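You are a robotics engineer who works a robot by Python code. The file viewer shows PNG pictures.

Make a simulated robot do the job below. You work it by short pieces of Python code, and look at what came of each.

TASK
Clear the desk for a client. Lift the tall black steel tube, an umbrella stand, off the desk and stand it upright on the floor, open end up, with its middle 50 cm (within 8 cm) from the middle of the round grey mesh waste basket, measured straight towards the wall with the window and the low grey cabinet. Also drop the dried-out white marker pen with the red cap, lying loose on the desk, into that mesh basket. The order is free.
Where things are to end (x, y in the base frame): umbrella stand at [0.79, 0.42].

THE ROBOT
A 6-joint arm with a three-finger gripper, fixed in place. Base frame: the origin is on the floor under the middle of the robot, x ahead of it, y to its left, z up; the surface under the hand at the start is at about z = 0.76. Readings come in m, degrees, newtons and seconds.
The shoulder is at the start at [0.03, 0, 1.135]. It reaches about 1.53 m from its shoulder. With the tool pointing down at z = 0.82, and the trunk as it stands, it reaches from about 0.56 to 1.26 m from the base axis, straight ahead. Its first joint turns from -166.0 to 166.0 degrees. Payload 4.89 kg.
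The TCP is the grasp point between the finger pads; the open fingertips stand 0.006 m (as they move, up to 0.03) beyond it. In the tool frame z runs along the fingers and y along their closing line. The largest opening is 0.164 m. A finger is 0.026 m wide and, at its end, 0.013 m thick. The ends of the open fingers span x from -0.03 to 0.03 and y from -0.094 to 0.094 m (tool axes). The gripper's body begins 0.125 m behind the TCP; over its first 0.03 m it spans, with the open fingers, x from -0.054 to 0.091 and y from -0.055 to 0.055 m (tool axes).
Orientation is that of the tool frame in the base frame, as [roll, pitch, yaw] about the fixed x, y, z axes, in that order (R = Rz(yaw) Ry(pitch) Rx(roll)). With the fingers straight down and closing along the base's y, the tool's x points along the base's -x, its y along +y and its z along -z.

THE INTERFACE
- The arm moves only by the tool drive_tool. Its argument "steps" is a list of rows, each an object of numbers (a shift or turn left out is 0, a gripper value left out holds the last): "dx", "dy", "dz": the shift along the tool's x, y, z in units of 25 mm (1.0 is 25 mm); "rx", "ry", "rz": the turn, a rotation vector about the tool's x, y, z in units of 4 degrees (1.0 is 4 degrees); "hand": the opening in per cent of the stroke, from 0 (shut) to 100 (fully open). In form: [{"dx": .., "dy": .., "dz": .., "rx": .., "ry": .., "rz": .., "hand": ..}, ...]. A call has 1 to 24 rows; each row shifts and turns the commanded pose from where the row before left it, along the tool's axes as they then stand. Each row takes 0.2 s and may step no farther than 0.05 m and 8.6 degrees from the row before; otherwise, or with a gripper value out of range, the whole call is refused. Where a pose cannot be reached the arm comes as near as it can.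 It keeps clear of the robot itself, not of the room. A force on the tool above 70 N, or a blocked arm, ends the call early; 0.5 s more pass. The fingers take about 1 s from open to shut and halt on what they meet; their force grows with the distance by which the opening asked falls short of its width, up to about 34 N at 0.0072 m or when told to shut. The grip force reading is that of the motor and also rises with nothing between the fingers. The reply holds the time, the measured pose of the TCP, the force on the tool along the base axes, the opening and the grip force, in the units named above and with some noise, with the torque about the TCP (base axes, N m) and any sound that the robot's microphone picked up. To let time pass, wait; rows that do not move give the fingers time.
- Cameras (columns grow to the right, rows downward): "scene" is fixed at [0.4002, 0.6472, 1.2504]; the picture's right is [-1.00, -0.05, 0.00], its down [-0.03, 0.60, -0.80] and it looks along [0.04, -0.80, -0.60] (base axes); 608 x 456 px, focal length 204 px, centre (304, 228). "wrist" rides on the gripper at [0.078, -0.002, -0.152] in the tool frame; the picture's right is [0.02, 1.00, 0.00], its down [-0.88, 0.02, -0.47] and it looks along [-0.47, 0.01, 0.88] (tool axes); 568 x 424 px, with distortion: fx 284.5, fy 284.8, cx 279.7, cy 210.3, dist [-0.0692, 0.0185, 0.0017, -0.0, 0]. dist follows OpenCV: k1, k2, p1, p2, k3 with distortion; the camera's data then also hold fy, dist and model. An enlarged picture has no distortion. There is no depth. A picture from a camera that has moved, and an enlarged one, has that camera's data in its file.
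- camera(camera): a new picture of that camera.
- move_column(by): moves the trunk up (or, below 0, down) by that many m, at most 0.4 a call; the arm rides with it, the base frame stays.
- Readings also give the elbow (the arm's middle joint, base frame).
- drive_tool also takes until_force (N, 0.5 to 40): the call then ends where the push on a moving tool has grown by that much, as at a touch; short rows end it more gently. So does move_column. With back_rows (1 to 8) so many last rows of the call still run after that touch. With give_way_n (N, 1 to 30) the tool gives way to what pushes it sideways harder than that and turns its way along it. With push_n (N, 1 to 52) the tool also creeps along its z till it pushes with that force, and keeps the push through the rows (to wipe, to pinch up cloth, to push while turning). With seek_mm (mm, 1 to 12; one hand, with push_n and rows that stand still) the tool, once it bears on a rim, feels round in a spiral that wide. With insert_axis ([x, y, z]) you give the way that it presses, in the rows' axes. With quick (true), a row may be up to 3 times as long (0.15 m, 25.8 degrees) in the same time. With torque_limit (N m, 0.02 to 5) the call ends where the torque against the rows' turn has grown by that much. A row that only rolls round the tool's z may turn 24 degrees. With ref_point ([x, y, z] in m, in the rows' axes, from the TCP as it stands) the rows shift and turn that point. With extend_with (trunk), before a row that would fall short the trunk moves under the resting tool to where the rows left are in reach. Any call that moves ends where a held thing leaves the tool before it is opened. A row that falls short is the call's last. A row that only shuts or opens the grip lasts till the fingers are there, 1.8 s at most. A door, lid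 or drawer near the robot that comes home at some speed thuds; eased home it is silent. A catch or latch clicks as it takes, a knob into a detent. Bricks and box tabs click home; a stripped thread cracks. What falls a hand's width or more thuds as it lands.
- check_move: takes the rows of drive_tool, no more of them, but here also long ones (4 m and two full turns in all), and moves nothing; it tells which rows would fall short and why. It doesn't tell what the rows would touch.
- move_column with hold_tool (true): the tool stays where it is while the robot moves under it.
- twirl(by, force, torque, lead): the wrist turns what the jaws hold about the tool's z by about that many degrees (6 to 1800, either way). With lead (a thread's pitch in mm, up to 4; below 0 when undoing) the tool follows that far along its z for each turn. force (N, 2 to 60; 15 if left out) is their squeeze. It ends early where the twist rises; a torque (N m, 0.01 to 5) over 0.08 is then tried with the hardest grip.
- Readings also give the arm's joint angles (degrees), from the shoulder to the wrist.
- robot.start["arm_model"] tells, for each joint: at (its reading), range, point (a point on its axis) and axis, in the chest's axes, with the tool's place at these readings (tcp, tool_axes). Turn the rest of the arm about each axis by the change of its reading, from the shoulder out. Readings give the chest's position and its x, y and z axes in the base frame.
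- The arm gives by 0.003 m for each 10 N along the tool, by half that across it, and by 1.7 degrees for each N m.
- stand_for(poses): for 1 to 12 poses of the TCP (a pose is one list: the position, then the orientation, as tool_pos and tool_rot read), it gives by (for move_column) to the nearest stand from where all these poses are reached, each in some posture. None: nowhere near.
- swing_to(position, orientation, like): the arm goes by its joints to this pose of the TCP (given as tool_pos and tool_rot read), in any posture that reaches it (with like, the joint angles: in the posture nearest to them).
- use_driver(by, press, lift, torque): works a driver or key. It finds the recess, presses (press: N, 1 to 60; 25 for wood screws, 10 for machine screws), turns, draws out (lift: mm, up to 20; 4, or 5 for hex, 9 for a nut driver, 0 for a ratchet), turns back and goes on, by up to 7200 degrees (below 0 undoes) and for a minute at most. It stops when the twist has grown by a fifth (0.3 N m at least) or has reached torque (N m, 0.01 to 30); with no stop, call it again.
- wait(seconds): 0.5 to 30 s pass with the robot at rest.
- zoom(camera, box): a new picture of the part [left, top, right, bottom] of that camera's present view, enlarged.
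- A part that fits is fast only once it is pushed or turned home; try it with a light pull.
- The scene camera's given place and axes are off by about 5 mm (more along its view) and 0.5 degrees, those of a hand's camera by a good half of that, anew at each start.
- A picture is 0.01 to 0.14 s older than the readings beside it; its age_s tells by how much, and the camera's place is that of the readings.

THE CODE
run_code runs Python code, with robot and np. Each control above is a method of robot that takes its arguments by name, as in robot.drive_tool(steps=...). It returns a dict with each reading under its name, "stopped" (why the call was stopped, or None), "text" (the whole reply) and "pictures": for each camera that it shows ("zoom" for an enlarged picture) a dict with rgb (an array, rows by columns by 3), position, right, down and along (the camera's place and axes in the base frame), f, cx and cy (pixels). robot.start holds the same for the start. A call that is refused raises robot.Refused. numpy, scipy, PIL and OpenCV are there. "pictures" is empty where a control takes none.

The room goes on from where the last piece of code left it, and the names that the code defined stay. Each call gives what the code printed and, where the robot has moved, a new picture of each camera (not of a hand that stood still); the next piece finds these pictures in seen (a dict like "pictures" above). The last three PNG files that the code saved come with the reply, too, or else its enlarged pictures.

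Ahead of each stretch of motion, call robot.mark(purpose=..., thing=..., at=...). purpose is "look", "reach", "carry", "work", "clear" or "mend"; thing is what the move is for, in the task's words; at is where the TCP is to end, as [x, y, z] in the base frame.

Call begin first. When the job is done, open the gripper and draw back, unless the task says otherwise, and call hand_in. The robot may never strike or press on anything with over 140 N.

Request:
begin()

```text
The code runs in /workdir/runs/start0.
time: 0.0
tool_pos: [0.5175, -0.5128, 1.238]
tool_rot: [180.0, 0.0, -180.0]
contact_force: [-0.4, 0.8, -0.2]
moment: [0.01, -0.02, -0.03]
gripper_width: 0.1636
grip_force: 0.1
joint angles: [46.4, 8.9, 0.0, 109.6, 0.0, 90.0, -46.4]
elbow: [0.0938, -0.0648, 1.7198]
trunk travel left (down, up): [-0.182, 0.208]
chest position: [-0.0002, 0.001, 1.1345]
chest axes: [[1.0, 0.0004, 0.0], [-0.0004, 1.0, 0.0], [0.0, 0.0, 1.0]]
at 0 s; pictures: scene, wrist
```

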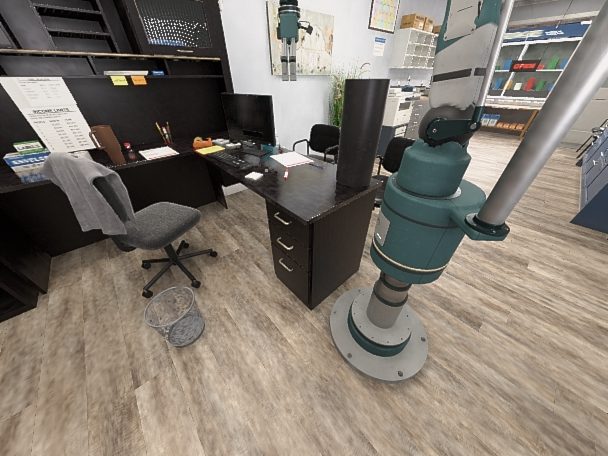

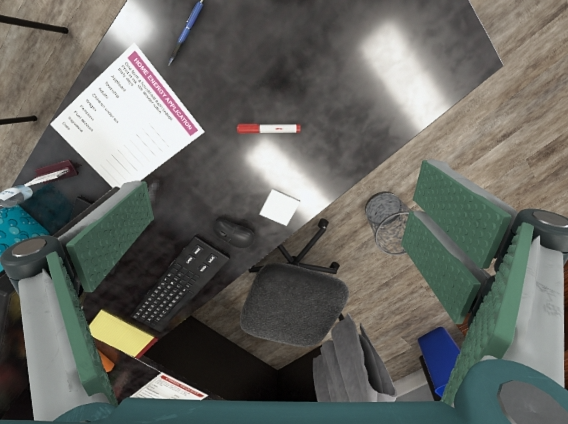

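```python
from PIL import Image
s=robot.start
for k,v in s.items():
    if k!='pictures': print(k,v)
for c,p in s['pictures'].items():
    print(c,{k:v for k,v in p.items() if k!='rgb'})
z=robot.zoom(camera='scene',box=[290,60,450,220]);p=z['pictures']['zoom'];Image.fromarray(p['rgb']).save('a.png');zt=p
print({k:v for k,v in p.items() if k!='rgb'},p['rgb'].shape)
z=robot.zoom(camera='scene',box=[120,270,230,360]);p=z['pictures']['zoom'];Image.fromarray(p['rgb']).save('b.png');zb=p
print({k:v for k,v in p.items() if k!='rgb'},p['rgb'].shape)
z=robot.zoom(camera='wrist',box=[340,170,450,270]);p=z['pictures']['zoom'];Image.fromarray(p['rgb']).save('c.png');zwb=p
print({k:v for k,v in p.items() if k!='rgb'},p['rgb'].shape)
```

```text
stopped None
text time: 0.0
tool_pos: [0.5175, -0.5128, 1.238]
tool_rot: [180.0, 0.0, -180.0]
contact_force: [-0.4, 0.8, -0.2]
moment: [0.01, -0.02, -0.03]
gripper_width: 0.1636
grip_force: 0.1
joint angles: [46.4, 8.9, 0.0, 109.6, 0.0, 90.0, -46.4]
elbow: [0.0938, -0.0648, 1.7198]
trunk travel left (down, up): [-0.182, 0.208]
chest position: [-0.0002, 0.001, 1.1345]
chest axes: [[1.0, 0.0004, 0.0], [-0.0004, 1.0, 0.0], [0.0, 0.0, 1.0]]
time 0.0
tool_pos [0.5175, -0.5128, 1.238]
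tool_rot [180.0, 0.0, -180.0]
contact_force [-0.4, 0.8, -0.2]
moment [0.01, -0.02, -0.03]
gripper_width 0.1636
grip_force 0.1
joint angles [46.4, 8.9, 0.0, 109.6, 0.0, 90.0, -46.4]
elbow [0.0938, -0.0648, 1.7198]
trunk travel left (down, up) [-0.182, 0.208]
chest position [-0.0002, 0.001, 1.1345]
chest axes [[1.0, 0.0004, 0.0], [-0.0004, 1.0, 0.0], [0.0, 0.0, 1.0]]
arm_model {'at': [46.4, 8.86, 0.0, 109.6, 0.0, 90.0, -46.42], 'range': [[-164.0, 164.0], [-52.0, 84.0], [0.0, 0.0], [28.0, 167.0], [-164.0, 164.0], [-115.0, 115.0], [-172.0, 172.0]], 'point': [[0.03, 0.0, -0.178], [0.03, 0.0, 0.0], [0.0489, -0.0199, 0.1757], [0.093, -0.0662, 0.5857], [0.4484, -0.4395, 0.4021], [0.5174, -0.5119, 0.4021], [0.5174, -0.5119, 0.3371]], 'axis': [[0.0, 0.0, -1.0], [0.0, 0.0, 0.0], [0.0, 0.0, 0.0], [0.0, 0.0, 0.0], [0.6896, -0.7242, 0.0], [0.7242, 0.6896, -0.0001], [0.0, -0.0001, -1.0]], 'slides': [False, False, False, False, False, False, False], 'tcp': [0.5174, -0.5119, 0.1051], 'tool_axes': [[-1.0, -0.0003, 0.0], [-0.0003, 1.0, -0.0001], [0.0, -0.0001, -1.0]]}
scene {'position': array([0.4002, 0.6472, 1.2504]), 'right': array([-0.9988, -0.0482,  0.    ]), 'down': array([-0.0288,  0.596 , -0.8025]), 'along': array([ 0.0387, -0.8015, -0.5967]), 'f': 203.8, 'cx': 304.0, 'cy': 228.0, 'age_s': 0.052}
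wrist {'position': array([ 0.4405, -0.5127,  1.3914]), 'right': array([-0.0216,  0.9998, -0.0015]), 'down': array([0.8804, 0.0196, 0.4738]), 'along': array([ 0.4737,  0.0088, -0.8806]), 'f': 284.5, 'cx': 279.7, 'cy': 210.3, 'fy': 284.8, 'dist': array([-0.0692,  0.0185,  0.0017, -0.    ,  0.    ]), 'model': 'radial', 'age_s': 0.013}
{'position': array([0.4002, 0.6472, 1.2504]), 'right': array([-0.9988, -0.0482,  0.    ]), 'down': array([-0.0288,  0.596 , -0.8025]), 'along': array([ 0.0387, -0.8015, -0.5967]), 'f': 580.7, 'cx': 115.9, 'cy': 478.8, 'age_s': 0.052} (456, 608, 3)
{'position': array([0.4002, 0.6472, 1.2504]), 'right': array([-0.9988, -0.0482,  0.    ]), 'down': array([-0.0288,  0.596 , -0.8025]), 'along': array([ 0.0387, -0.8015, -0.5967]), 'f': 1032.3, 'cx': 957.6, 'cy': -212.8, 'age_s': 0.052} (456, 608, 3)
{'position': array([ 0.4405, -0.5127,  1.3914]), 'right': array([-0.0216,  0.9998, -0.0015]), 'down': array([0.8804, 0.0196, 0.4738]), 'along': array([ 0.4737,  0.0088, -0.8806]), 'f': 1169.3, 'cx': -199.2, 'cy': 170.5, 'age_s': 0.013} (421, 568, 3)
at 0 s; pictures: a.png, b.png, c.png
```

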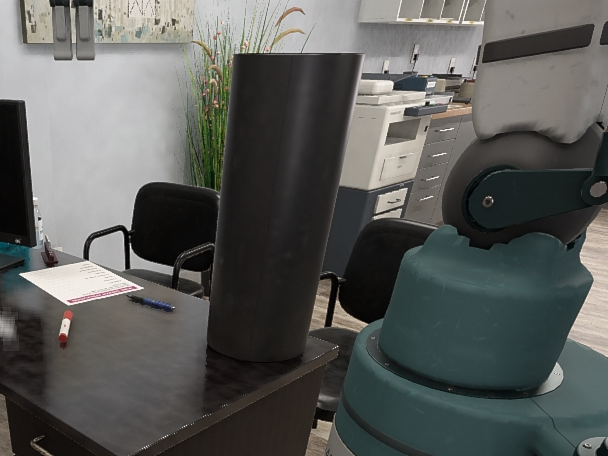

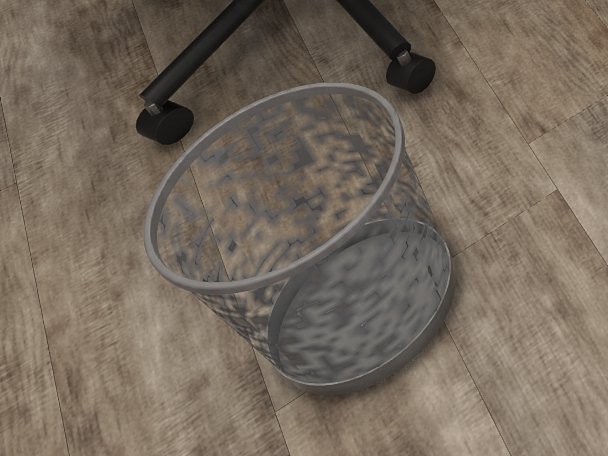

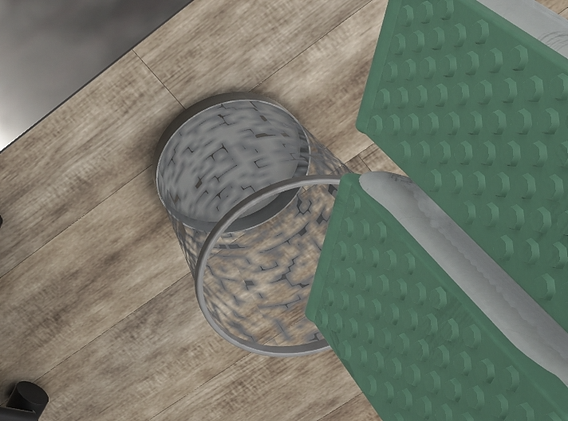

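```python
import cv2
from scipy.spatial.transform import Rotation as Rot
def ray(p,u,v):
    if 'dist' in p and p.get('dist') is not None:
        K=np.array([[p['f'],0,p['cx']],[0,p.get('fy',p['f']),p['cy']],[0,0,1]])
        x,y=cv2.undistortPoints(np.array([[[u,v]]],float),K,np.array(p['dist'],float))[0,0]
    else:
        x=(u-p['cx'])/p['f'];y=(v-p['cy'])/p['f']
    d=np.array(p['along'])+x*np.array(p['right'])+y*np.array(p['down'])
    return np.array(p['position']),d/np.linalg.norm(d)
def onz(p,u,v,z):
    o,d=ray(p,u,v);return o+d*(z-o[2])/d[2]
def proj(p,X):
    X=np.atleast_2d(X)-np.array(p['position'])
    c=np.stack([X@p['right'],X@p['down'],X@p['along']],1)
    if p.get('dist') is not None:
        K=np.array([[p['f'],0,p['cx']],[0,p.get('fy',p['f']),p['cy']],[0,0,1]])
        return cv2.projectPoints(c,np.zeros(3),np.zeros(3),K,np.array(p['dist'],float))[0][:,0]
    return np.stack([c[:,0]/c[:,2]*p['f']+p['cx'],c[:,1]/c[:,2]*p['f']+p['cy']],1)
def tri(*obs):
    A=np.zeros((3,3));b=np.zeros(3);R=[]
    for p,u,v in obs:
        o,d=ray(p,u,v);M=np.eye(3)-np.outer(d,d);A+=M;b+=M@o;R.append((o,M))
    X=np.linalg.solve(A,b)
    return X,[np.linalg.norm(M@(X-o)) for o,M in R]
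S0=s['pictures']['scene'];W0=s['pictures']['wrist']
np.set_printoptions(precision=4,suppress=True)
print('basket bottom',tri((zb,360,303),(zwb,233,161)))
print('basket top',tri((zb,274,187),(zwb,296,265)))
z=robot.zoom(camera='wrist',box=[220,90,320,165]);p=z['pictures']['zoom'];Image.fromarray(p['rgb']).save('a.png');zwm=p
z=robot.zoom(camera='scene',box=[250,145,330,205]);p=z['pictures']['zoom'];Image.fromarray(p['rgb']).save('b.png');zsm=p
z=robot.zoom(camera='scene',box=[320,150,400,210]);p=z['pictures']['zoom'];Image.fromarray(p['rgb']).save('c.png');zstb=p
```

```text
basket bottom (array([1.1396, 0.0664, 0.0337]), [np.float64(0.003938187145383234), np.float64(0.00393818714538301)])
basket top (array([1.1497, 0.0636, 0.2689]), [np.float64(0.003509780910367137), np.float64(0.0035097809103670514)])
at 0 s; pictures: a.png, b.png, c.png
```

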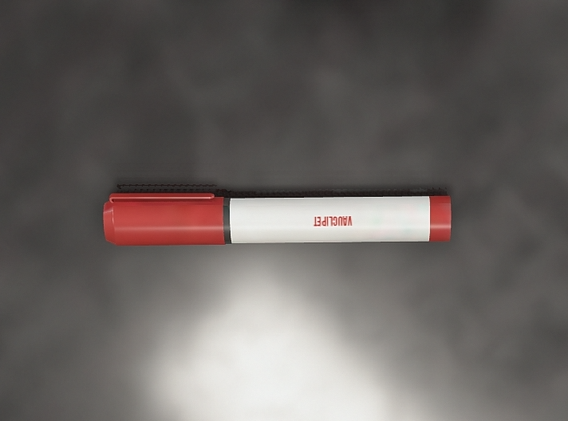

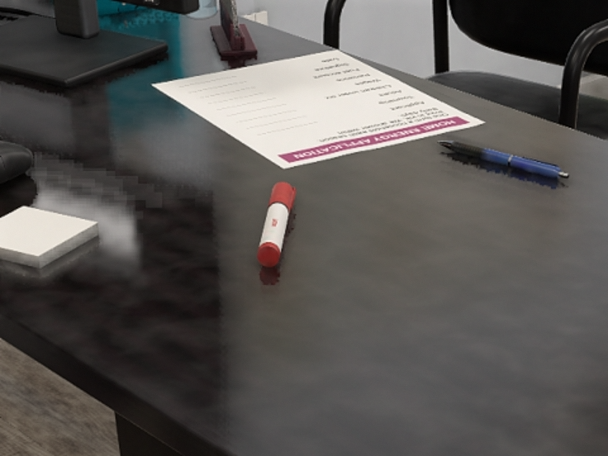

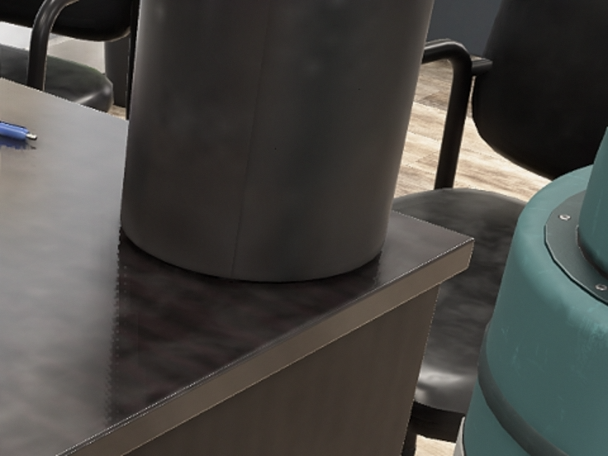

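```python
print('marker end',tri((zwm,451,218),(zsm,268,256)))
print('marker cap end',tri((zwm,104,222),(zsm,285,191)))
for u,v in [(451,218),(104,222),(228,221),(340,197),(340,243)]:print(onz(zwm,u,v,0.769))
print('paper corners',tri((W0,204,131),(zsm,285,168)),tri((W0,135,43),(zsm,485,122)))
print('desk corner',onz(W0,503,66,.76),onz(S0,309,221,.76),tri((W0,503,66),(S0,309,221)),onz(zstb,473,238,.76),onz(W0,470,0,.76),onz(W0,330,205,.76))
pts=np.array([onz(zstb,u,v,.76) for u,v in [(122,228),(135,245),(165,262),(200,273),(232,279),(280,282),(320,279),(355,270),(378,255)]])
print(pts)
from scipy.optimize import least_squares
r=least_squares(lambda q:np.hypot(pts[:,0]-q[0],pts[:,1]-q[1])-q[2],[.15,-.4,.1]);print(r.x,r.fun)
for u,v in [(233,55),(363,54),(300,53),(210,320),(310,320)]:
    o,d=ray(zt,u,v);print(d,np.degrees(np.arctan2(d[1],d[0])),d[2]/np.hypot(d[0],d[1]))
z=robot.zoom(camera='scene',box=[335,60,400,105]);p=z['pictures']['zoom'];Image.fromarray(p['rgb']).save('a.png');zstt=p
z=robot.zoom(camera='scene',box=[240,0,340,90]);p=z['pictures']['zoom'];Image.fromarray(p['rgb']).save('b.png');zsg=p
Image.fromarray(S0['rgb']).resize((1216,912),Image.LANCZOS).save('c.png')
```

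```text
marker end (array([ 0.5674, -0.4672,  0.7748]), [np.float64(0.004452135824211117), np.float64(0.004452135824211288)])
marker cap end (array([ 0.5707, -0.6021,  0.775 ]), [np.float64(0.005535149512589093), np.float64(0.005535149512589175)])
[ 0.5732 -0.4665  0.769 ]
[ 0.5777 -0.6028  0.769 ]
[ 0.5762 -0.554   0.769 ]
[ 0.5661 -0.5102  0.769 ]
[ 0.5838 -0.5098  0.769 ]
paper corners (array([ 0.5784, -0.6763,  0.7672]), [np.float64(0.004436920448664526), np.float64(0.00443692044866433)]) (array([ 0.4059, -0.7962,  0.7692]), [np.float64(0.005675007444375304), np.float64(0.005675007444375367)])
desk corner [ 0.4316 -0.0537  0.76  ] [ 0.4133 -0.0621  0.76  ] (array([ 0.4224, -0.0565,  0.7637]), [np.float64(0.009221317044425682), np.float64(0.009221317044425713)]) [-0.0016 -0.4891  0.76  ] [ 0.3233 -0.1588  0.76  ] [ 0.7623 -0.381   0.76  ]
[[ 0.2659 -0.495   0.76  ]
 [ 0.2585 -0.4637  0.76  ]
 [ 0.2387 -0.4342  0.76  ]
 [ 0.215  -0.4163  0.76  ]
 [ 0.1928 -0.4072  0.76  ]
 [ 0.1587 -0.4038  0.76  ]
 [ 0.1287 -0.4103  0.76  ]
 [ 0.1002 -0.427   0.76  ]
 [ 0.0777 -0.4543  0.76  ]]
[ 0.1656 -0.5045  0.1012] [-0.0004  0.0003  0.0003 -0.0001 -0.0001 -0.0003 -0.      0.0002 -0.    ]
[-0.113  -0.9936 -0.0088] -96.48673581445586 -0.008793065791609813
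[-0.2788 -0.9603 -0.0074] -106.18986431131938 -0.00736397179196281
[-0.2007 -0.9796 -0.0065] -101.57653540878668 -0.006457467669262868
[-0.1099 -0.9266 -0.3595] -96.76144633403767 -0.3852969397233542
[-0.2637 -0.9003 -0.3463] -106.32846518485094 -0.36919420015444127
at 0 s; pictures: a.png, b.png, c.png
```

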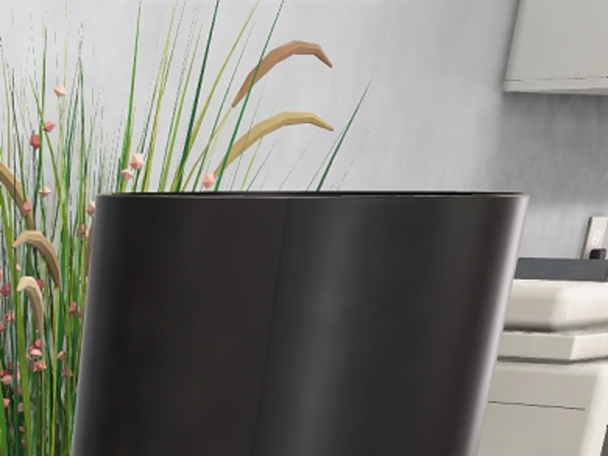

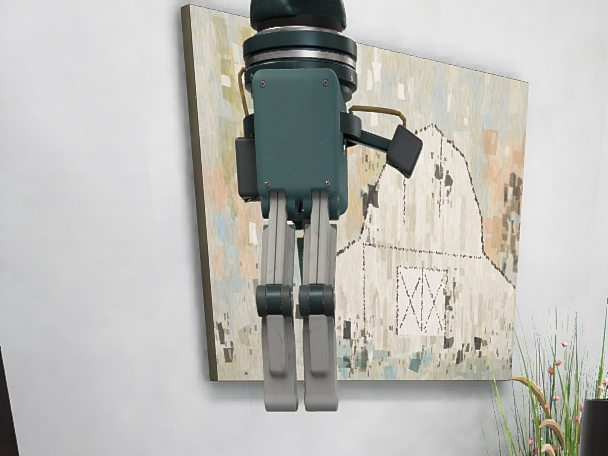

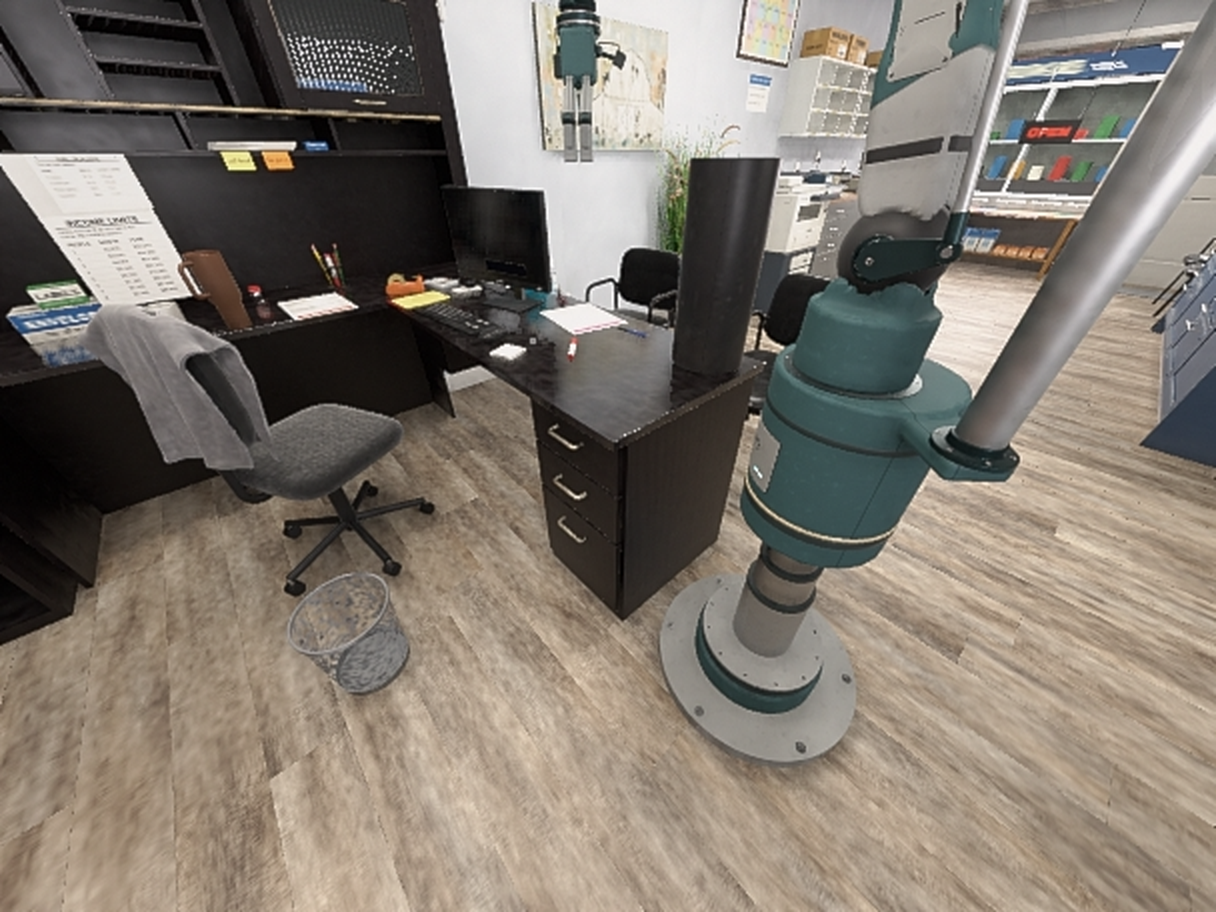

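```python
from scipy.spatial.transform import Slerp
from scipy.interpolate import CubicSpline, PchipInterpolator
def RM(rpy): return Rot.from_euler('xyz',rpy,degrees=True)
def down(az,lean=0,lean_az=0):
    # tool x points along azimuth az; fingers lean by 'lean' towards azimuth lean_az
    R=RM([180,0,az]); a=np.radians(lean_az)
    return Rot.from_rotvec(np.radians(lean)*np.array([np.sin(a),-np.cos(a),0]))*R
def rpy(R): return [float(x) for x in R.as_euler('xyz',degrees=True)]
cmd={'p':np.array(s['tool_pos']),'R':RM(s['tool_rot']),'h':100.0}
def rows_from(poses,hands=None):
    p,R=cmd['p'],cmd['R'];rows=[]
    for i,(q,Q) in enumerate(poses):
        d=R.inv().apply(np.array(q)-p)/0.025; w=np.degrees((R.inv()*Q).as_rotvec())/4
        r=dict(zip(['dx','dy','dz','rx','ry','rz'],[round(float(x),5) for x in [*d,*w]]))
        if hands is not None and hands[i] is not None: r['hand']=round(float(hands[i]),2)
        rows.append(r);p,R=np.array(q),Q
    return rows
def plan(way,vmax=0.045,wmax=7.5,ramp=3,n=None):
    P=np.array([cmd['p']]+[w[0] for w in way],float);Rs=Rot.concatenate([cmd['R']]+[w[1] for w in way])
    c=[max(np.linalg.norm(P[i+1]-P[i])/vmax,np.degrees((Rs[i].inv()*Rs[i+1]).magnitude())/wmax,1e-3) for i in range(len(way))]
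    t=np.r_[0,np.cumsum(c)];f=PchipInterpolator(t,P);g=Slerp(t,Rs)
    tt=np.linspace(0,t[-1],600);PP=f(tt);RR=g(np.clip(tt,0,t[-1]))
    cc=np.r_[0,np.cumsum(np.maximum(np.linalg.norm(np.diff(PP,axis=0),axis=1)/vmax,np.degrees((RR[:-1].inv()*RR[1:]).magnitude())/wmax)+1e-9)]
    prof=lambda n:np.array([min(1,(i+.6)/ramp,(n-i-.4)/ramp) for i in range(n)])
    if n is None:
        n=1
        while prof(n).sum()<cc[-1]:n+=1
    u=np.cumsum(prof(n));u=u/u[-1]*cc[-1];ti=np.clip(np.interp(u,cc,tt),0,t[-1])
    return [(f(x),g(x)) for x in ti]
def show(r):
    print({k:r.get(k) for k in ['stopped','time','tool_pos','tool_rot','contact_force','moment','gripper_width','grip_force','joint angles','trunk travel left (down, up)']})
def run(poses,hands=None,**kw):
    global last
    rows=rows_from(poses,hands);r=robot.drive_tool(steps=rows,**kw);last=r
    if r['stopped']: cmd['p']=np.array(r['tool_pos']);cmd['R']=RM(r['tool_rot'])
    else: cmd['p']=np.array(poses[-1][0]);cmd['R']=poses[-1][1]
    print(r['text']);return r
for name,ps in {'marker':[[.575,-.525,.79,*rpy(down(92))]],
  'basket0':[[1.145,.065,.39,*rpy(down(140))]],
  'basket20':[[1.14,.065,.33,*rpy(down(140,20,3))]],
  'tube':[[.27,-.5,1.2,*rpy(down(90))],[.27,-.5,1.32,*rpy(down(90))]],
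  'floor':[[.79,.52,.43,*rpy(down(180))]],
  'all':[[1.14,.065,.33,*rpy(down(140,20,3))],[.27,-.5,1.2,*rpy(down(90))],[.27,-.5,1.32,*rpy(down(90))],[.79,.52,.43,*rpy(down(180))]]}.items():
    print(name,robot.stand_for(poses=ps)['text'])
ps=plan([([.575,-.525,.86],down(92))]);print(len(ps));print(robot.check_move(steps=rows_from(ps))['text'])
```

```text
marker by: 0.0
basket0 by: None
basket20 by: None
tube by: 0.2
floor by: -0.1
all by: None
15
every row is in reach
at 0 s; pictures: scene, wrist
```

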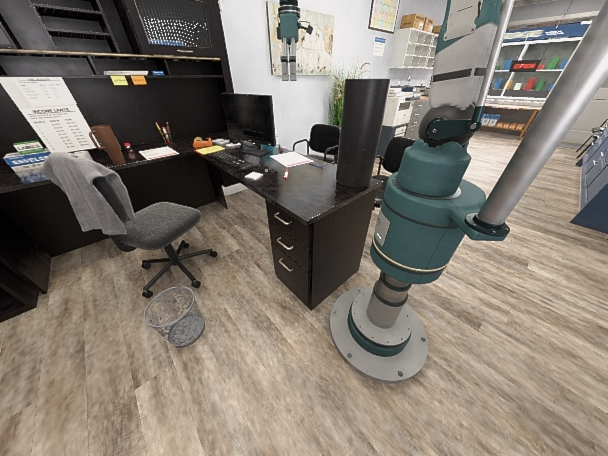

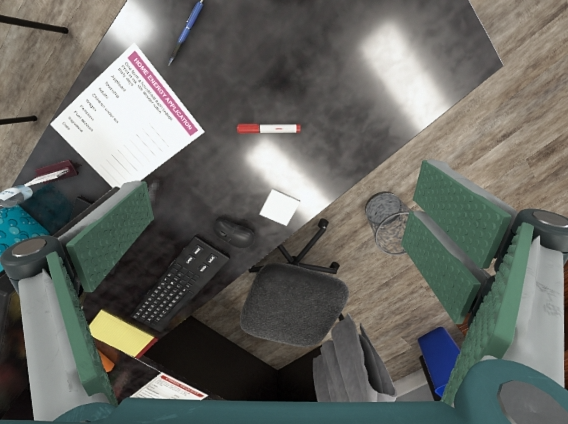

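```python
import time
t0=time.time()
def sf(*ps): return robot.stand_for(poses=[[*map(float,p),*rpy(R)] for p,R in ps])['by']
def cm(*ps): return robot.check_move(steps=rows_from(ps))['text']
for lean in [0,20,35,50]:
    print('basket',lean,[(z,sf(([1.14,.065,z],down(140,lean,3)))) for z in [.35,.38,.42,.46,.5,.55]])
print(cm(([1.14,.065,.9],down(140,20,3)),([1.14,.065,.4],down(140,20,3))))
for a in [0,-40,-74]:
    p=np.array([.17,-.5])+.1*np.array([np.cos(np.radians(a)),np.sin(np.radians(a))])
    print('tube',a,[(z,sf(([*p,z],down(90+a)))) for z in [1.16,1.2,1.25,1.3,1.35,1.4]])
print(cm(([.27,-.5,1.3],down(90))))
print(cm(([.2,-.6,1.3],down(16))))
for r in [.8,.9,1.0]:
    print('floor',r,[(z,sf(([r*.883,r*.469,z],down(150)))) for z in [.40,.43,.46,.5]])
print(time.time()-t0)
```

```text
basket 0 [(0.35, None), (0.38, None), (0.42, None), (0.46, -0.1), (0.5, -0.1), (0.55, -0.1)]
basket 20 [(0.35, None), (0.38, -0.1), (0.42, -0.1), (0.46, -0.1), (0.5, -0.1), (0.55, -0.1)]
basket 35 [(0.35, None), (0.38, -0.1), (0.42, -0.1), (0.46, -0.1), (0.5, -0.1), (0.55, 0.0)]
basket 50 [(0.35, None), (0.38, None), (0.42, -0.1), (0.46, -0.1), (0.5, 0.0), (0.55, 0.0)]
would fall short: row 2 (row 2: joint 2 at its end (1 is at the shoulder); short by 0.075 m and 0.0 degrees; the last pose is in reach with the trunk moved by -0.1 m; with extend_with the robot looks for a place from which the rows are in reach)
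tube 0 [(1.16, 0.0), (1.2, 0.0), (1.25, 0.1), (1.3, 0.1), (1.35, 0.2), (1.4, 0.2)]
tube -40 [(1.16, 0.0), (1.2, 0.0), (1.25, 0.0), (1.3, 0.0), (1.35, 0.0), (1.4, 0.0)]
tube -74 [(1.16, 0.0), (1.2, 0.0), (1.25, 0.0), (1.3, 0.0), (1.35, 0.0), (1.4, 0.0)]
would fall short: row 1 (row 1: the arm would meet the robot's body; short by 0.059 m and 20.0 degrees; the last pose is in reach with the trunk moved by 0.15 m; with extend_with the robot looks for a place from which the rows are in reach)
every row is in reach
floor 0.8 [(0.4, None), (0.43, -0.1), (0.46, -0.1), (0.5, -0.1)]
floor 0.9 [(0.4, 0.0), (0.43, 0.0), (0.46, 0.0), (0.5, 0.0)]
floor 1.0 [(0.4, -0.1), (0.43, -0.1), (0.46, -0.1), (0.5, -0.1)]
9.507335662841797
at 0 s; pictures: scene, wrist
```

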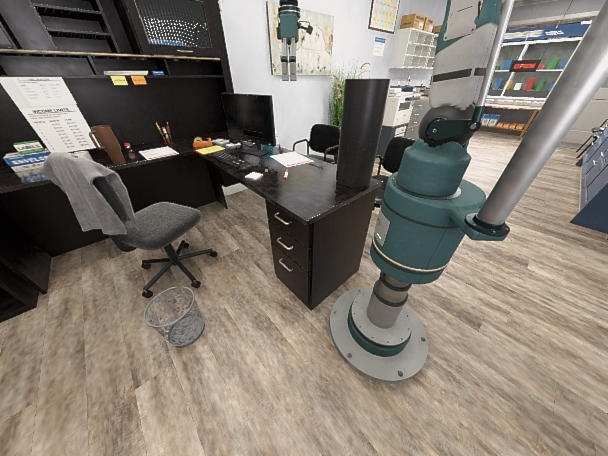

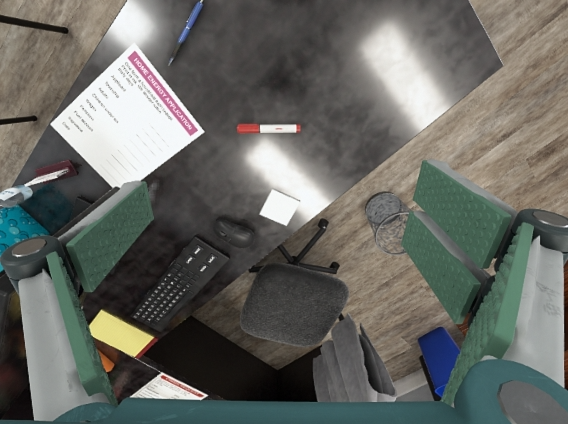

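```python
robot.mark(purpose='reach',thing='white marker pen with the red cap',at=[0.575,-0.525,0.793])
ps=plan([([.575,-.525,.86],down(92))])
r=run(ps,list(np.linspace(100,36,len(ps)+1)[1:]))
z=robot.zoom(camera='scene',box=[255,135,315,185]);p=z['pictures']['zoom'];Image.fromarray(p['rgb']).save('a.png');zs1=p
```

```text
time: 3.5
tool_pos: [0.5736, -0.5249, 0.8609]
tool_rot: [179.9, 0.1, 91.8]
contact_force: [0.3, -0.5, -0.4]
moment: [0.05, -0.01, 0.01]
gripper_width: 0.0589
grip_force: 0.1
joint angles: [44.0, 36.3, 0.0, 146.2, 0.0, 89.9, 44.2]
elbow: [0.2853, -0.2436, 1.6127]
joints allow a turn about the tool's z of: [120.0, -210.0]
trunk travel left (down, up): [-0.182, 0.208]
chest position: [-0.0002, 0.0011, 1.1346]
chest axes: [[1.0, 0.0, 0.0], [0.0, 1.0, -0.0001], [0.0, 0.0001, 1.0]]
at 3 s; pictures: scene, wrist, a.png
```

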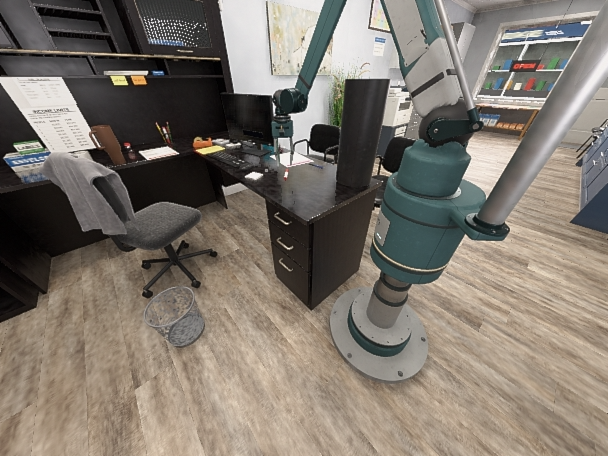

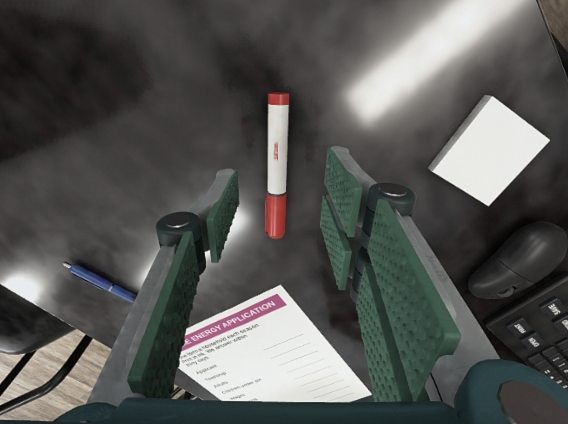

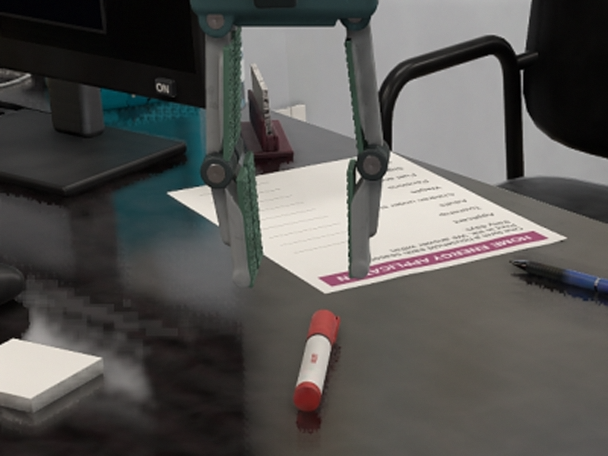

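```python
W1=seen['wrist'];S1=seen['scene']
print(tri((zwm,451,218),(W1,278.5,96)),tri((zwm,104,222),(W1,274.5,237)))
print('text',tri((zwm,333,222),(W1,276,151)))
print('paper',tri((W0,204.5,131),(W1,280.5,284.5)))
print('pen',tri((W0,201,1),(W1,65,264)))
print('pad',tri((W0,299.5,200),(W1,490,95)),tri((W0,271,189),(W1,431,170)),tri((W0,259,214),(W1,488,206)),tri((W0,287,226),(W1,549,141)))
for u,v in [(278.5,96),(274.5,237),(276,194),(267,150),(288,150)]:print(onz(W1,u,v,.769))
z=robot.zoom(camera='wrist',box=[170,80,400,300]);p=z['pictures']['zoom'];Image.fromarray(p['rgb']).save('a.png');zw1=p
# fingertip extension
for (u,v,y) in [(238,170,-.0295),(326,147,.0295)]:
    o,d=ray(W1,u,v);R=RM(last['tool_rot']);o=R.inv().apply(o-np.array(last['tool_pos']));d=R.inv().apply(d);print(o+d*(y-o[1])/d[1])
```

```text
(array([ 0.5689, -0.4696,  0.7943]), [np.float64(0.0016828350610877982), np.float64(0.0016828350610877776)]) (array([ 0.5736, -0.6003,  0.7838]), [np.float64(0.0009214367631698402), np.float64(0.0009214367631698905)])
text (array([ 0.5703, -0.5126,  0.7928]), [np.float64(0.0002465820689362859), np.float64(0.00024658206893620556)])
paper (array([ 0.5828, -0.6751,  0.7677]), [np.float64(8.204438651323685e-05), np.float64(8.204438651306483e-05)])
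pen (array([ 0.342 , -0.6583,  0.7713]), [np.float64(0.0016435422781847235), np.float64(0.0016435422781846533)])
pad (array([ 0.7437, -0.4597,  0.7721]), [np.float64(0.0007449345691741923), np.float64(0.0007449345691743871)]) (array([ 0.7175, -0.5293,  0.7662]), [np.float64(0.001755491106658711), np.float64(0.0017554911066590213)]) (array([ 0.7818, -0.5588,  0.7747]), [np.float64(0.0021181393521238555), np.float64(0.002118139352123988)]) (array([ 0.815 , -0.4903,  0.7736]), [np.float64(0.003949850625328683), np.float64(0.003949850625328649)])
[ 0.5701 -0.4736  0.769 ]
[ 0.573  -0.6096  0.769 ]
[ 0.5722 -0.5611  0.769 ]
[ 0.5623 -0.519   0.769 ]
[ 0.5807 -0.518   0.769 ]
[ 0.0076 -0.0295  0.0368]
[0.0275 0.0295 0.0292]
at 3 s; pictures: a.png
```

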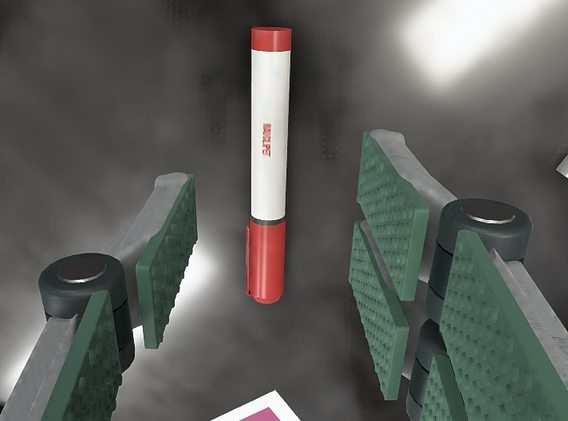

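```python
robot.mark(purpose='reach',thing='white marker pen with the red cap',at=[0.5725,-0.525,0.793])
r=run(plan([([.5725,-.525,.803],down(91.6))],vmax=.03,ramp=2))
r=run(plan([([.5725,-.525,.793],down(91.6))],n=2),until_force=4)
z=robot.zoom(camera='scene',box=[265,155,305,187]);p=z['pictures']['zoom'];Image.fromarray(p['rgb']).save('a.png');zs2=p
```

```text
time: 4.6
tool_pos: [0.5726, -0.5239, 0.8047]
tool_rot: [179.8, 0.1, 91.9]
contact_force: [-0.2, 0.4, -0.1]
moment: [-0.01, -0.07, 0.02]
gripper_width: 0.0589
grip_force: 0.0
joint angles: [44.0, 41.1, 0.0, 151.2, 0.0, 89.8, 44.1]
elbow: [0.311, -0.2695, 1.5827]
joints allow a turn about the tool's z of: [120.0, -210.0]
trunk travel left (down, up): [-0.182, 0.208]
chest position: [-0.0002, 0.001, 1.1345]
chest axes: [[1.0, 0.0, 0.0], [0.0, 1.0, 0.0], [0.0, 0.0, 1.0]]
time: 5.4
tool_pos: [0.5722, -0.524, 0.7948]
tool_rot: [179.8, 0.1, 91.9]
contact_force: [-0.9, 0.6, 0.0]
moment: [-0.02, 0.01, 0.0]
gripper_width: 0.0589
grip_force: 0.0
joint angles: [44.0, 42.0, 0.0, 152.1, 0.0, 89.9, 44.1]
elbow: [0.3129, -0.2773, 1.5747]
joints allow a turn about the tool's z of: [120.0, -210.0]
trunk travel left (down, up): [-0.182, 0.208]
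chest position: [-0.0001, 0.0011, 1.1345]
chest axes: [[1.0, 0.0, -0.0001], [0.0, 1.0, -0.0001], [0.0001, 0.0001, 1.0]]
at 5 s; pictures: scene, wrist, a.png
```

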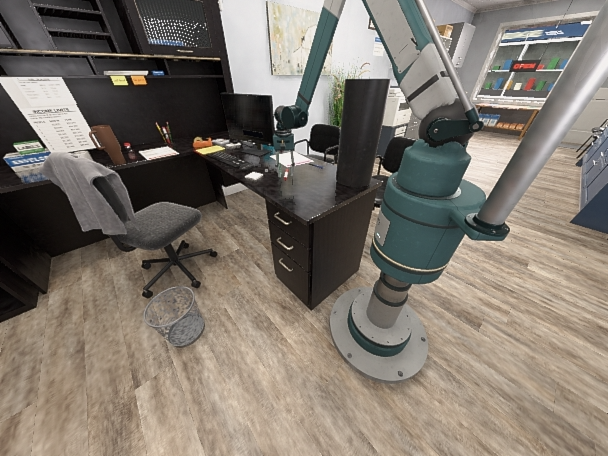

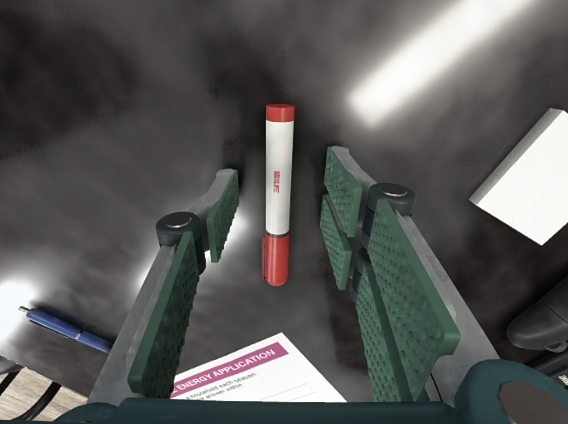

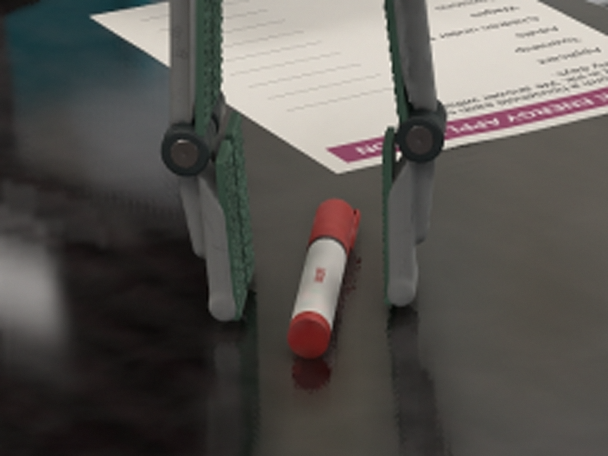

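```python
r=robot.drive_tool(steps=[{'hand':0}]);last=r;print(r['text'])
way=[([.585,-.51,.89],down(94)),([.85,-.16,.90],down(120,4,0)),([1.08,.05,.72],down(138,15,3)),([1.13,.065,.52],down(140,22,3))]
ps=plan(way,vmax=.049,ramp=2);print(len(ps))
print(robot.check_move(steps=rows_from(ps)[:24])['text'])
# chair seat / back places
print(tri((S0,200,213),(W0,262,270)),tri((S0,150,249),(W0,347,285)),tri((S0,126,233),(W0,350,317)))
for u,v in [(262,268),(300,266),(335,276),(348,290)]:print(onz(W0,u,v,.48))
for u,v in [(200,213),(195,226),(175,238),(155,249),(135,247)]:print(onz(S0,u,v,.46))
```

```text
time: 6.6
tool_pos: [0.5722, -0.5241, 0.7949]
tool_rot: [179.9, 0.2, 91.6]
contact_force: [0.4, -0.5, -0.7]
mean force: [0.19, 0.12, -0.09]
moment: [0.02, 0.0, -0.05]
gripper_width: 0.0171
grip_force: 33.6
joint angles: [44.0, 42.0, 0.0, 152.1, 0.0, 89.9, 44.4]
elbow: [0.3129, -0.2773, 1.5747]
joints allow a turn about the tool's z of: [120.0, -210.0]
trunk travel left (down, up): [-0.182, 0.208]
chest position: [-0.0002, 0.001, 1.1345]
chest axes: [[1.0, 0.0, 0.0], [0.0, 1.0, 0.0], [0.0, 0.0, 1.0]]
25
every row is in reach
(array([ 1.2234, -0.5723,  0.4552]), [np.float64(0.006337165662920951), np.float64(0.0063371656629207665)]) (array([ 1.3361, -0.1914,  0.4365]), [np.float64(0.007315095954741507), np.float64(0.007315095954741202)]) (array([ 1.4154, -0.1897,  0.5514]), [np.float64(0.009726630606377915), np.float64(0.00972663060637802)])
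[ 1.2002 -0.5703  0.48  ]
[ 1.1863 -0.4154  0.48  ]
[ 1.2366 -0.266   0.48  ]
[ 1.3145 -0.2001  0.48  ]
[ 1.2095 -0.5594  0.46  ]
[ 1.1696 -0.4019  0.46  ]
[ 1.2321 -0.2745  0.46  ]
[ 1.2913 -0.1728  0.46  ]
[ 1.4175 -0.1837  0.46  ]
at 7 s; pictures: scene, wrist
```

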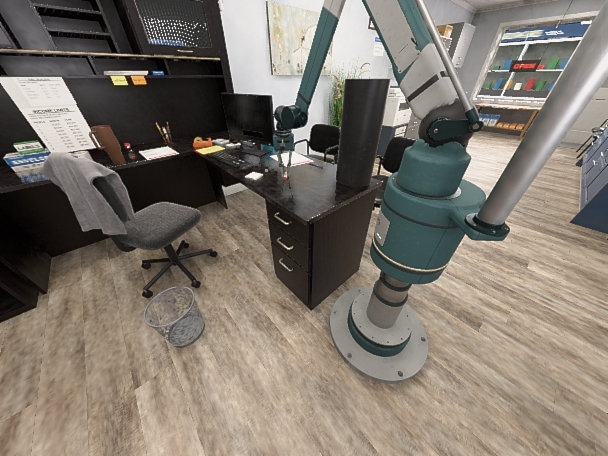

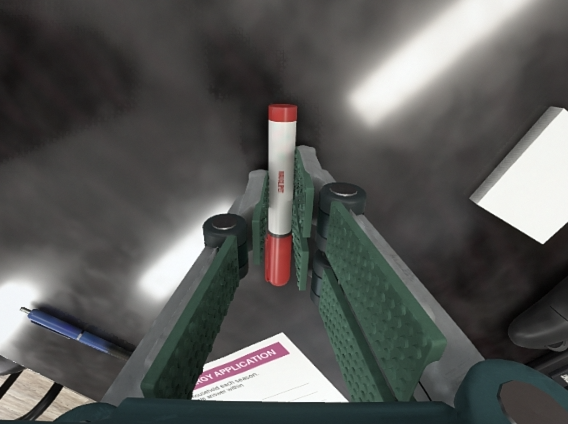

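```python
print([(z,sf(([.197,-.596,z],down(196)))) for z in [1.4,1.45,1.5,1.55]])
way=[([.582,-.512,.87],down(94)),([.84,-.20,.88],down(140,4,0)),([1.07,.03,.72],down(172,16,3)),([1.135,.065,.51],down(183,22,3))]
ps=plan(way,vmax=.0495,ramp=2);print(len(ps))
c=robot.check_move(steps=rows_from(ps)[:24])['text'];print(c)
if len(ps)<=24 and c.startswith('every'):
    robot.mark(purpose='carry',thing='white marker pen with the red cap, to the mesh waste basket',at=[1.135,0.065,0.36])
    r=run(ps)
```

```text
[(1.4, 0.0), (1.45, 0.0), (1.5, 0.0), (1.55, 0.0)]
24
every row is in reach
time: 11.9
tool_pos: [1.1352, 0.0661, 0.5129]
tool_rot: [179.7, 22.0, -177.3]
contact_force: [0.4, 0.3, -0.2]
moment: [0.02, 0.0, 0.0]
gripper_width: 0.0167
grip_force: 33.4
joint angles: [-3.5, 80.0, 0.0, 145.2, -0.1, 68.0, 0.7]
elbow: [0.6144, 0.034, 1.2396]
joints allow a turn about the tool's z of: [170.0, -170.0]
trunk travel left (down, up): [-0.182, 0.208]
chest position: [-0.0003, 0.001, 1.1346]
chest axes: [[1.0, 0.0, 0.0001], [0.0, 1.0, 0.0], [-0.0001, 0.0, 1.0]]
at 12 s; pictures: scene, wrist
```

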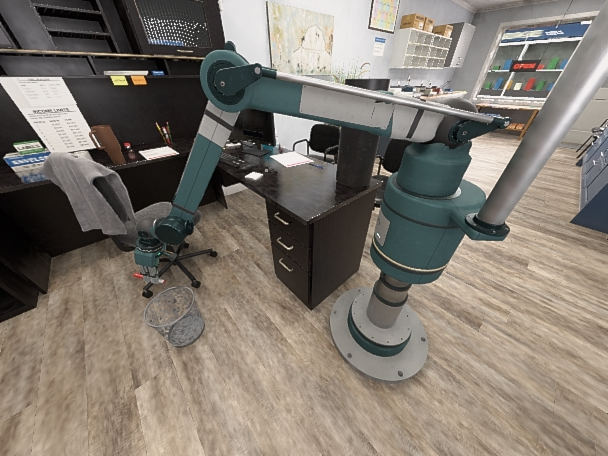

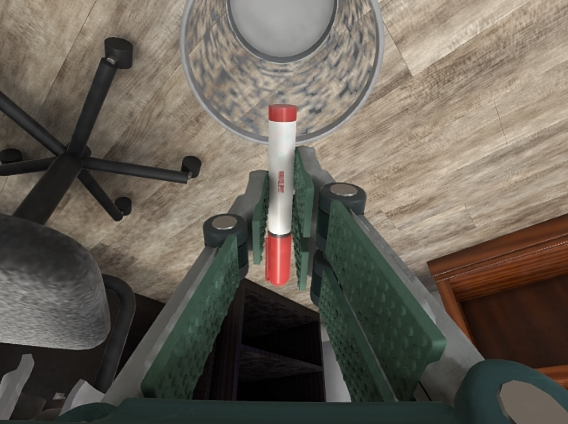

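```python
W2=seen['wrist']
obs=[(W2,[(181,40),(186,75),(205,112),(235,135),(262,143),(310,141),(345,121),(373,86),(384,45),(378,5),(186,5)]),
     (zb,[(144,235),(160,272),(215,292),(290,275),(360,230),(395,180),(404,135),(380,95),(330,83),(260,100),(190,150)]),
     (zwb,[(195,285),(205,240),(245,197),(320,174),(215,332),(280,357)])]
def res(q): return np.concatenate([[np.hypot(*(onz(p,u,v,q[2])[:2]-q[:2]))-q[3] for u,v in l] for p,l in obs])
f=least_squares(res,[1.145,.065,.27,.12]);print(f.x,np.abs(f.fun).max())
R=RM(last['tool_rot']);T=np.array(last['tool_pos'])
print('marker ends',T+R.apply([.055,0,.025]),T+R.apply([-.082,0,.025]),'mid',T+R.apply([-.013,0,.025]))
```

```text
[1.143  0.0653 0.2816 0.1205] 0.010712346810671014
marker ends [1.0936 0.0643 0.4691] [1.2205 0.0703 0.5204] mid [1.1566 0.0672 0.4946]
at 12 s; pictures: none, as the robot has not moved
```

```python
robot.mark(purpose='carry',thing='white marker pen with the red cap, to the mesh waste basket',at=[1.135,0.065,0.36])
r=robot.move_column(by=-0.15);last=r;print(r['text'])
cmd['p']=cmd['p']+[0,0,-.15]
if not r['stopped'] and np.linalg.norm(cmd['p']-r['tool_pos'])<.01:
    robot.mark(purpose='clear',thing='white marker pen, dropped into the mesh waste basket',at=[1.135,0.065,0.36])
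    r=robot.drive_tool(steps=[{'hand':40}]);last=r;print(r['text'])
```

```text
time: 14.2
tool_pos: [1.1352, 0.0673, 0.3637]
tool_rot: [179.9, 21.8, -177.4]
contact_force: [0.8, 0.1, -0.6]
moment: [0.0, 0.03, 0.05]
gripper_width: 0.0167
grip_force: 34.2
joint angles: [-3.5, 79.8, 0.0, 145.1, -0.2, 68.1, 0.8]
elbow: [0.6128, 0.0335, 1.087]
trunk travel left (down, up): [-0.032, 0.358]
chest position: [0.0006, 0.0003, 0.9834]
chest axes: [[1.0, 0.0, -0.0002], [0.0, 1.0, 0.0], [0.0002, 0.0, 1.0]]
time: 15.6
tool_pos: [1.1346, 0.0658, 0.3618]
tool_rot: [179.9, 21.9, -176.9]
contact_force: [-0.3, 0.5, 0.7]
mean force: [-0.13, -0.2, 0.07]
moment: [0.0, 0.0, -0.01]
gripper_width: 0.0657
grip_force: 0.0
joint angles: [-3.4, 79.9, 0.0, 145.1, 0.0, 68.1, 0.3]
elbow: [0.613, 0.036, 1.0866]
joints allow a turn about the tool's z of: [170.0, -170.0]
trunk travel left (down, up): [-0.032, 0.358]
chest position: [0.0005, 0.0003, 0.9833]
chest axes: [[1.0, 0.0, 0.0], [0.0, 1.0, 0.0], [0.0, 0.0, 1.0]]
heard: thud
at 16 s; pictures: scene, wrist
```

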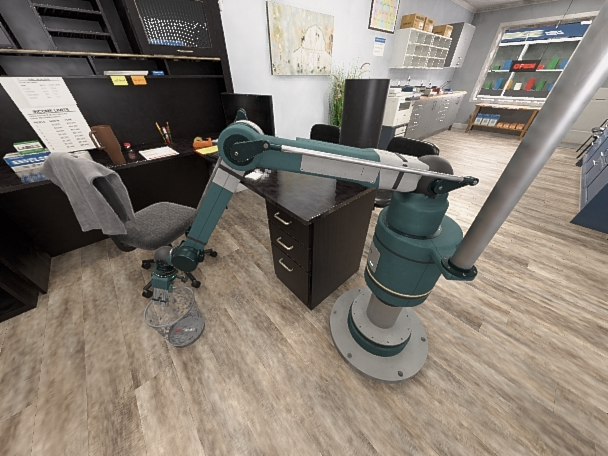

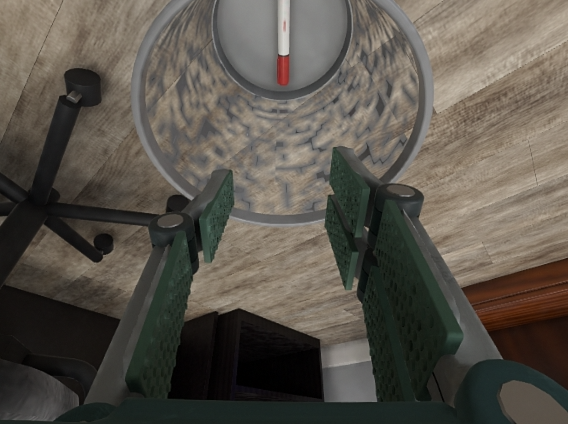

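```python
W3=seen['wrist']
way=[([1.05,.03,.66],down(185,14,0)),([.80,-.22,1.14],down(190,3,0)),([.50,-.49,1.36],down(194)),([.197,-.598,1.34],down(196))]
ps=plan(way,vmax=.0495,ramp=2);print(len(ps))
n1=len(ps)-24
c=robot.check_move(steps=rows_from(ps[1::2]+[ps[-1]]))['text'];print(c,ps[n1-1][0])
if c.startswith('every'):
    robot.mark(purpose='clear',thing='mesh waste basket',at=[float(x) for x in ps[n1-1][0]])
    r=run(ps[:n1])
    if not r['stopped']:
        robot.mark(purpose='reach',thing='umbrella stand (black steel tube)',at=[.197,-.598,1.20])
        r=run(ps[n1:])
        z=robot.zoom(camera='scene',box=[315,20,415,110]);p=z['pictures']['zoom'];Image.fromarray(p['rgb']).save('a.png');zs4=p
```

```text
37
every row is in reach [ 0.951  -0.058   0.8979]
time: 18.7
tool_pos: [0.9542, -0.056, 0.9029]
tool_rot: [-179.4, 9.1, -172.5]
contact_force: [-0.4, 1.1, 0.7]
moment: [0.02, -0.03, -0.04]
gripper_width: 0.0653
grip_force: 0.0
joint angles: [3.9, 32.1, 0.0, 121.9, 1.2, 81.0, -11.4]
elbow: [0.3435, -0.0204, 1.484]
joints allow a turn about the tool's z of: [180.0, -160.0]
trunk travel left (down, up): [-0.032, 0.358]
chest position: [0.0004, 0.0002, 0.9833]
chest axes: [[1.0, 0.0, 0.0002], [0.0, 1.0, 0.0001], [-0.0002, -0.0001, 1.0]]
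time: 23.9
tool_pos: [0.1969, -0.5955, 1.3415]
tool_rot: [180.0, 0.2, -164.1]
contact_force: [-0.6, 0.1, 0.0]
moment: [0.02, -0.06, -0.02]
gripper_width: 0.0654
grip_force: 0.1
joint angles: [74.4, -2.4, 0.0, 83.3, 0.2, 90.0, -90.3]
elbow: [0.0244, 0.0249, 1.5742]
joints allow a turn about the tool's z of: [260.0, -80.0]
trunk travel left (down, up): [-0.032, 0.358]
chest position: [0.0004, 0.0003, 0.9833]
chest axes: [[1.0, -0.0001, 0.0], [0.0001, 1.0, 0.0], [0.0, 0.0, 1.0]]
at 24 s; pictures: scene, wrist, a.png
```

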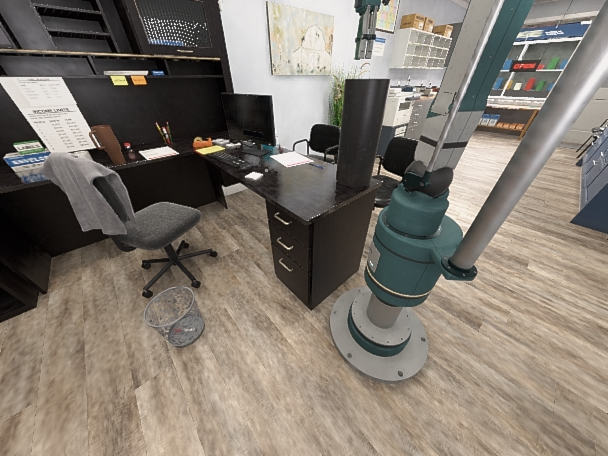

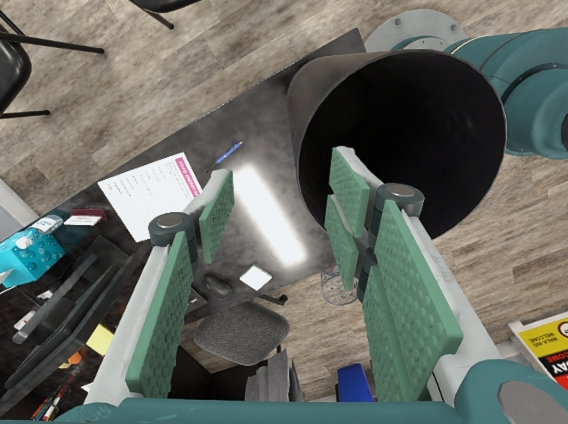

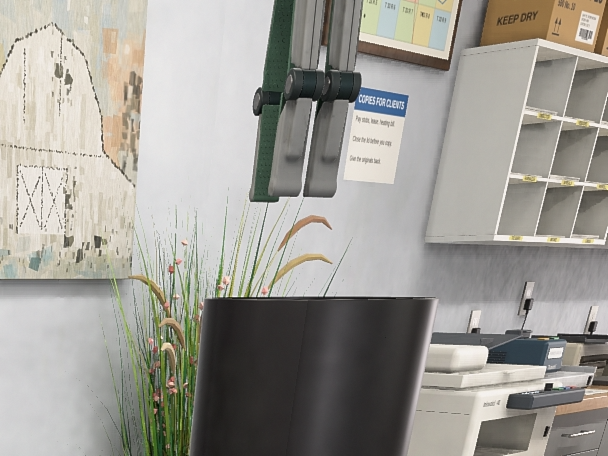

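```python
W4=seen['wrist'];T4=np.array(last['tool_pos']);R4=RM(last['tool_rot'])
z=robot.zoom(camera='wrist',box=[260,35,530,255]);p=z['pictures']['zoom'];zw4=p
Image.fromarray(p['rgb']).resize((p['rgb'].shape[1]*2,p['rgb'].shape[0]*2),Image.LANCZOS).save('a.png')
Image.fromarray((255*(p['rgb']/255.)**.45).astype('uint8')).save('b.png')
rim=[(298,170),(303,135),(322,101),(350,74),(385,55),(420,50),(460,60),(490,83),(506,125),(503,160),(485,198),(460,223),(435,238),(320,227),(304,200)]
for zz in [1.23,1.24,1.25]:
    pts=np.array([onz(W4,u,v,zz) for u,v in rim])
    f=least_squares(lambda q:np.hypot(pts[:,0]-q[0],pts[:,1]-q[1])-q[2],[.15,-.4,.1]);print(zz,f.x,np.abs(f.fun).max())
print(proj(zs4,T4+R4.apply([[0,-.039,.029],[.017,.039,.029],[-.017,.039,.029]])))
for zz in [1.23,1.24,1.25]:print(proj(zs4,[[.275,-.51,zz],[.075,-.47,zz]]))
```

```text
1.23 [ 0.1767 -0.4761  0.1025] 0.00124429446579713
1.24 [ 0.1746 -0.4815  0.0986] 0.0011970369492811106
1.25 [ 0.1725 -0.4869  0.0947] 0.0011497792713591748
[[262.0219 204.8899]
 [317.0515 199.8796]
 [282.0009 199.1218]]
[[194.5821 314.3525]
 [431.6367 315.6062]]
[[195.8649 300.6829]
 [434.5679 301.333 ]]
[[197.1643 286.8365]
 [437.5387 286.867 ]]
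at 24 s; pictures: a.png, b.png
```

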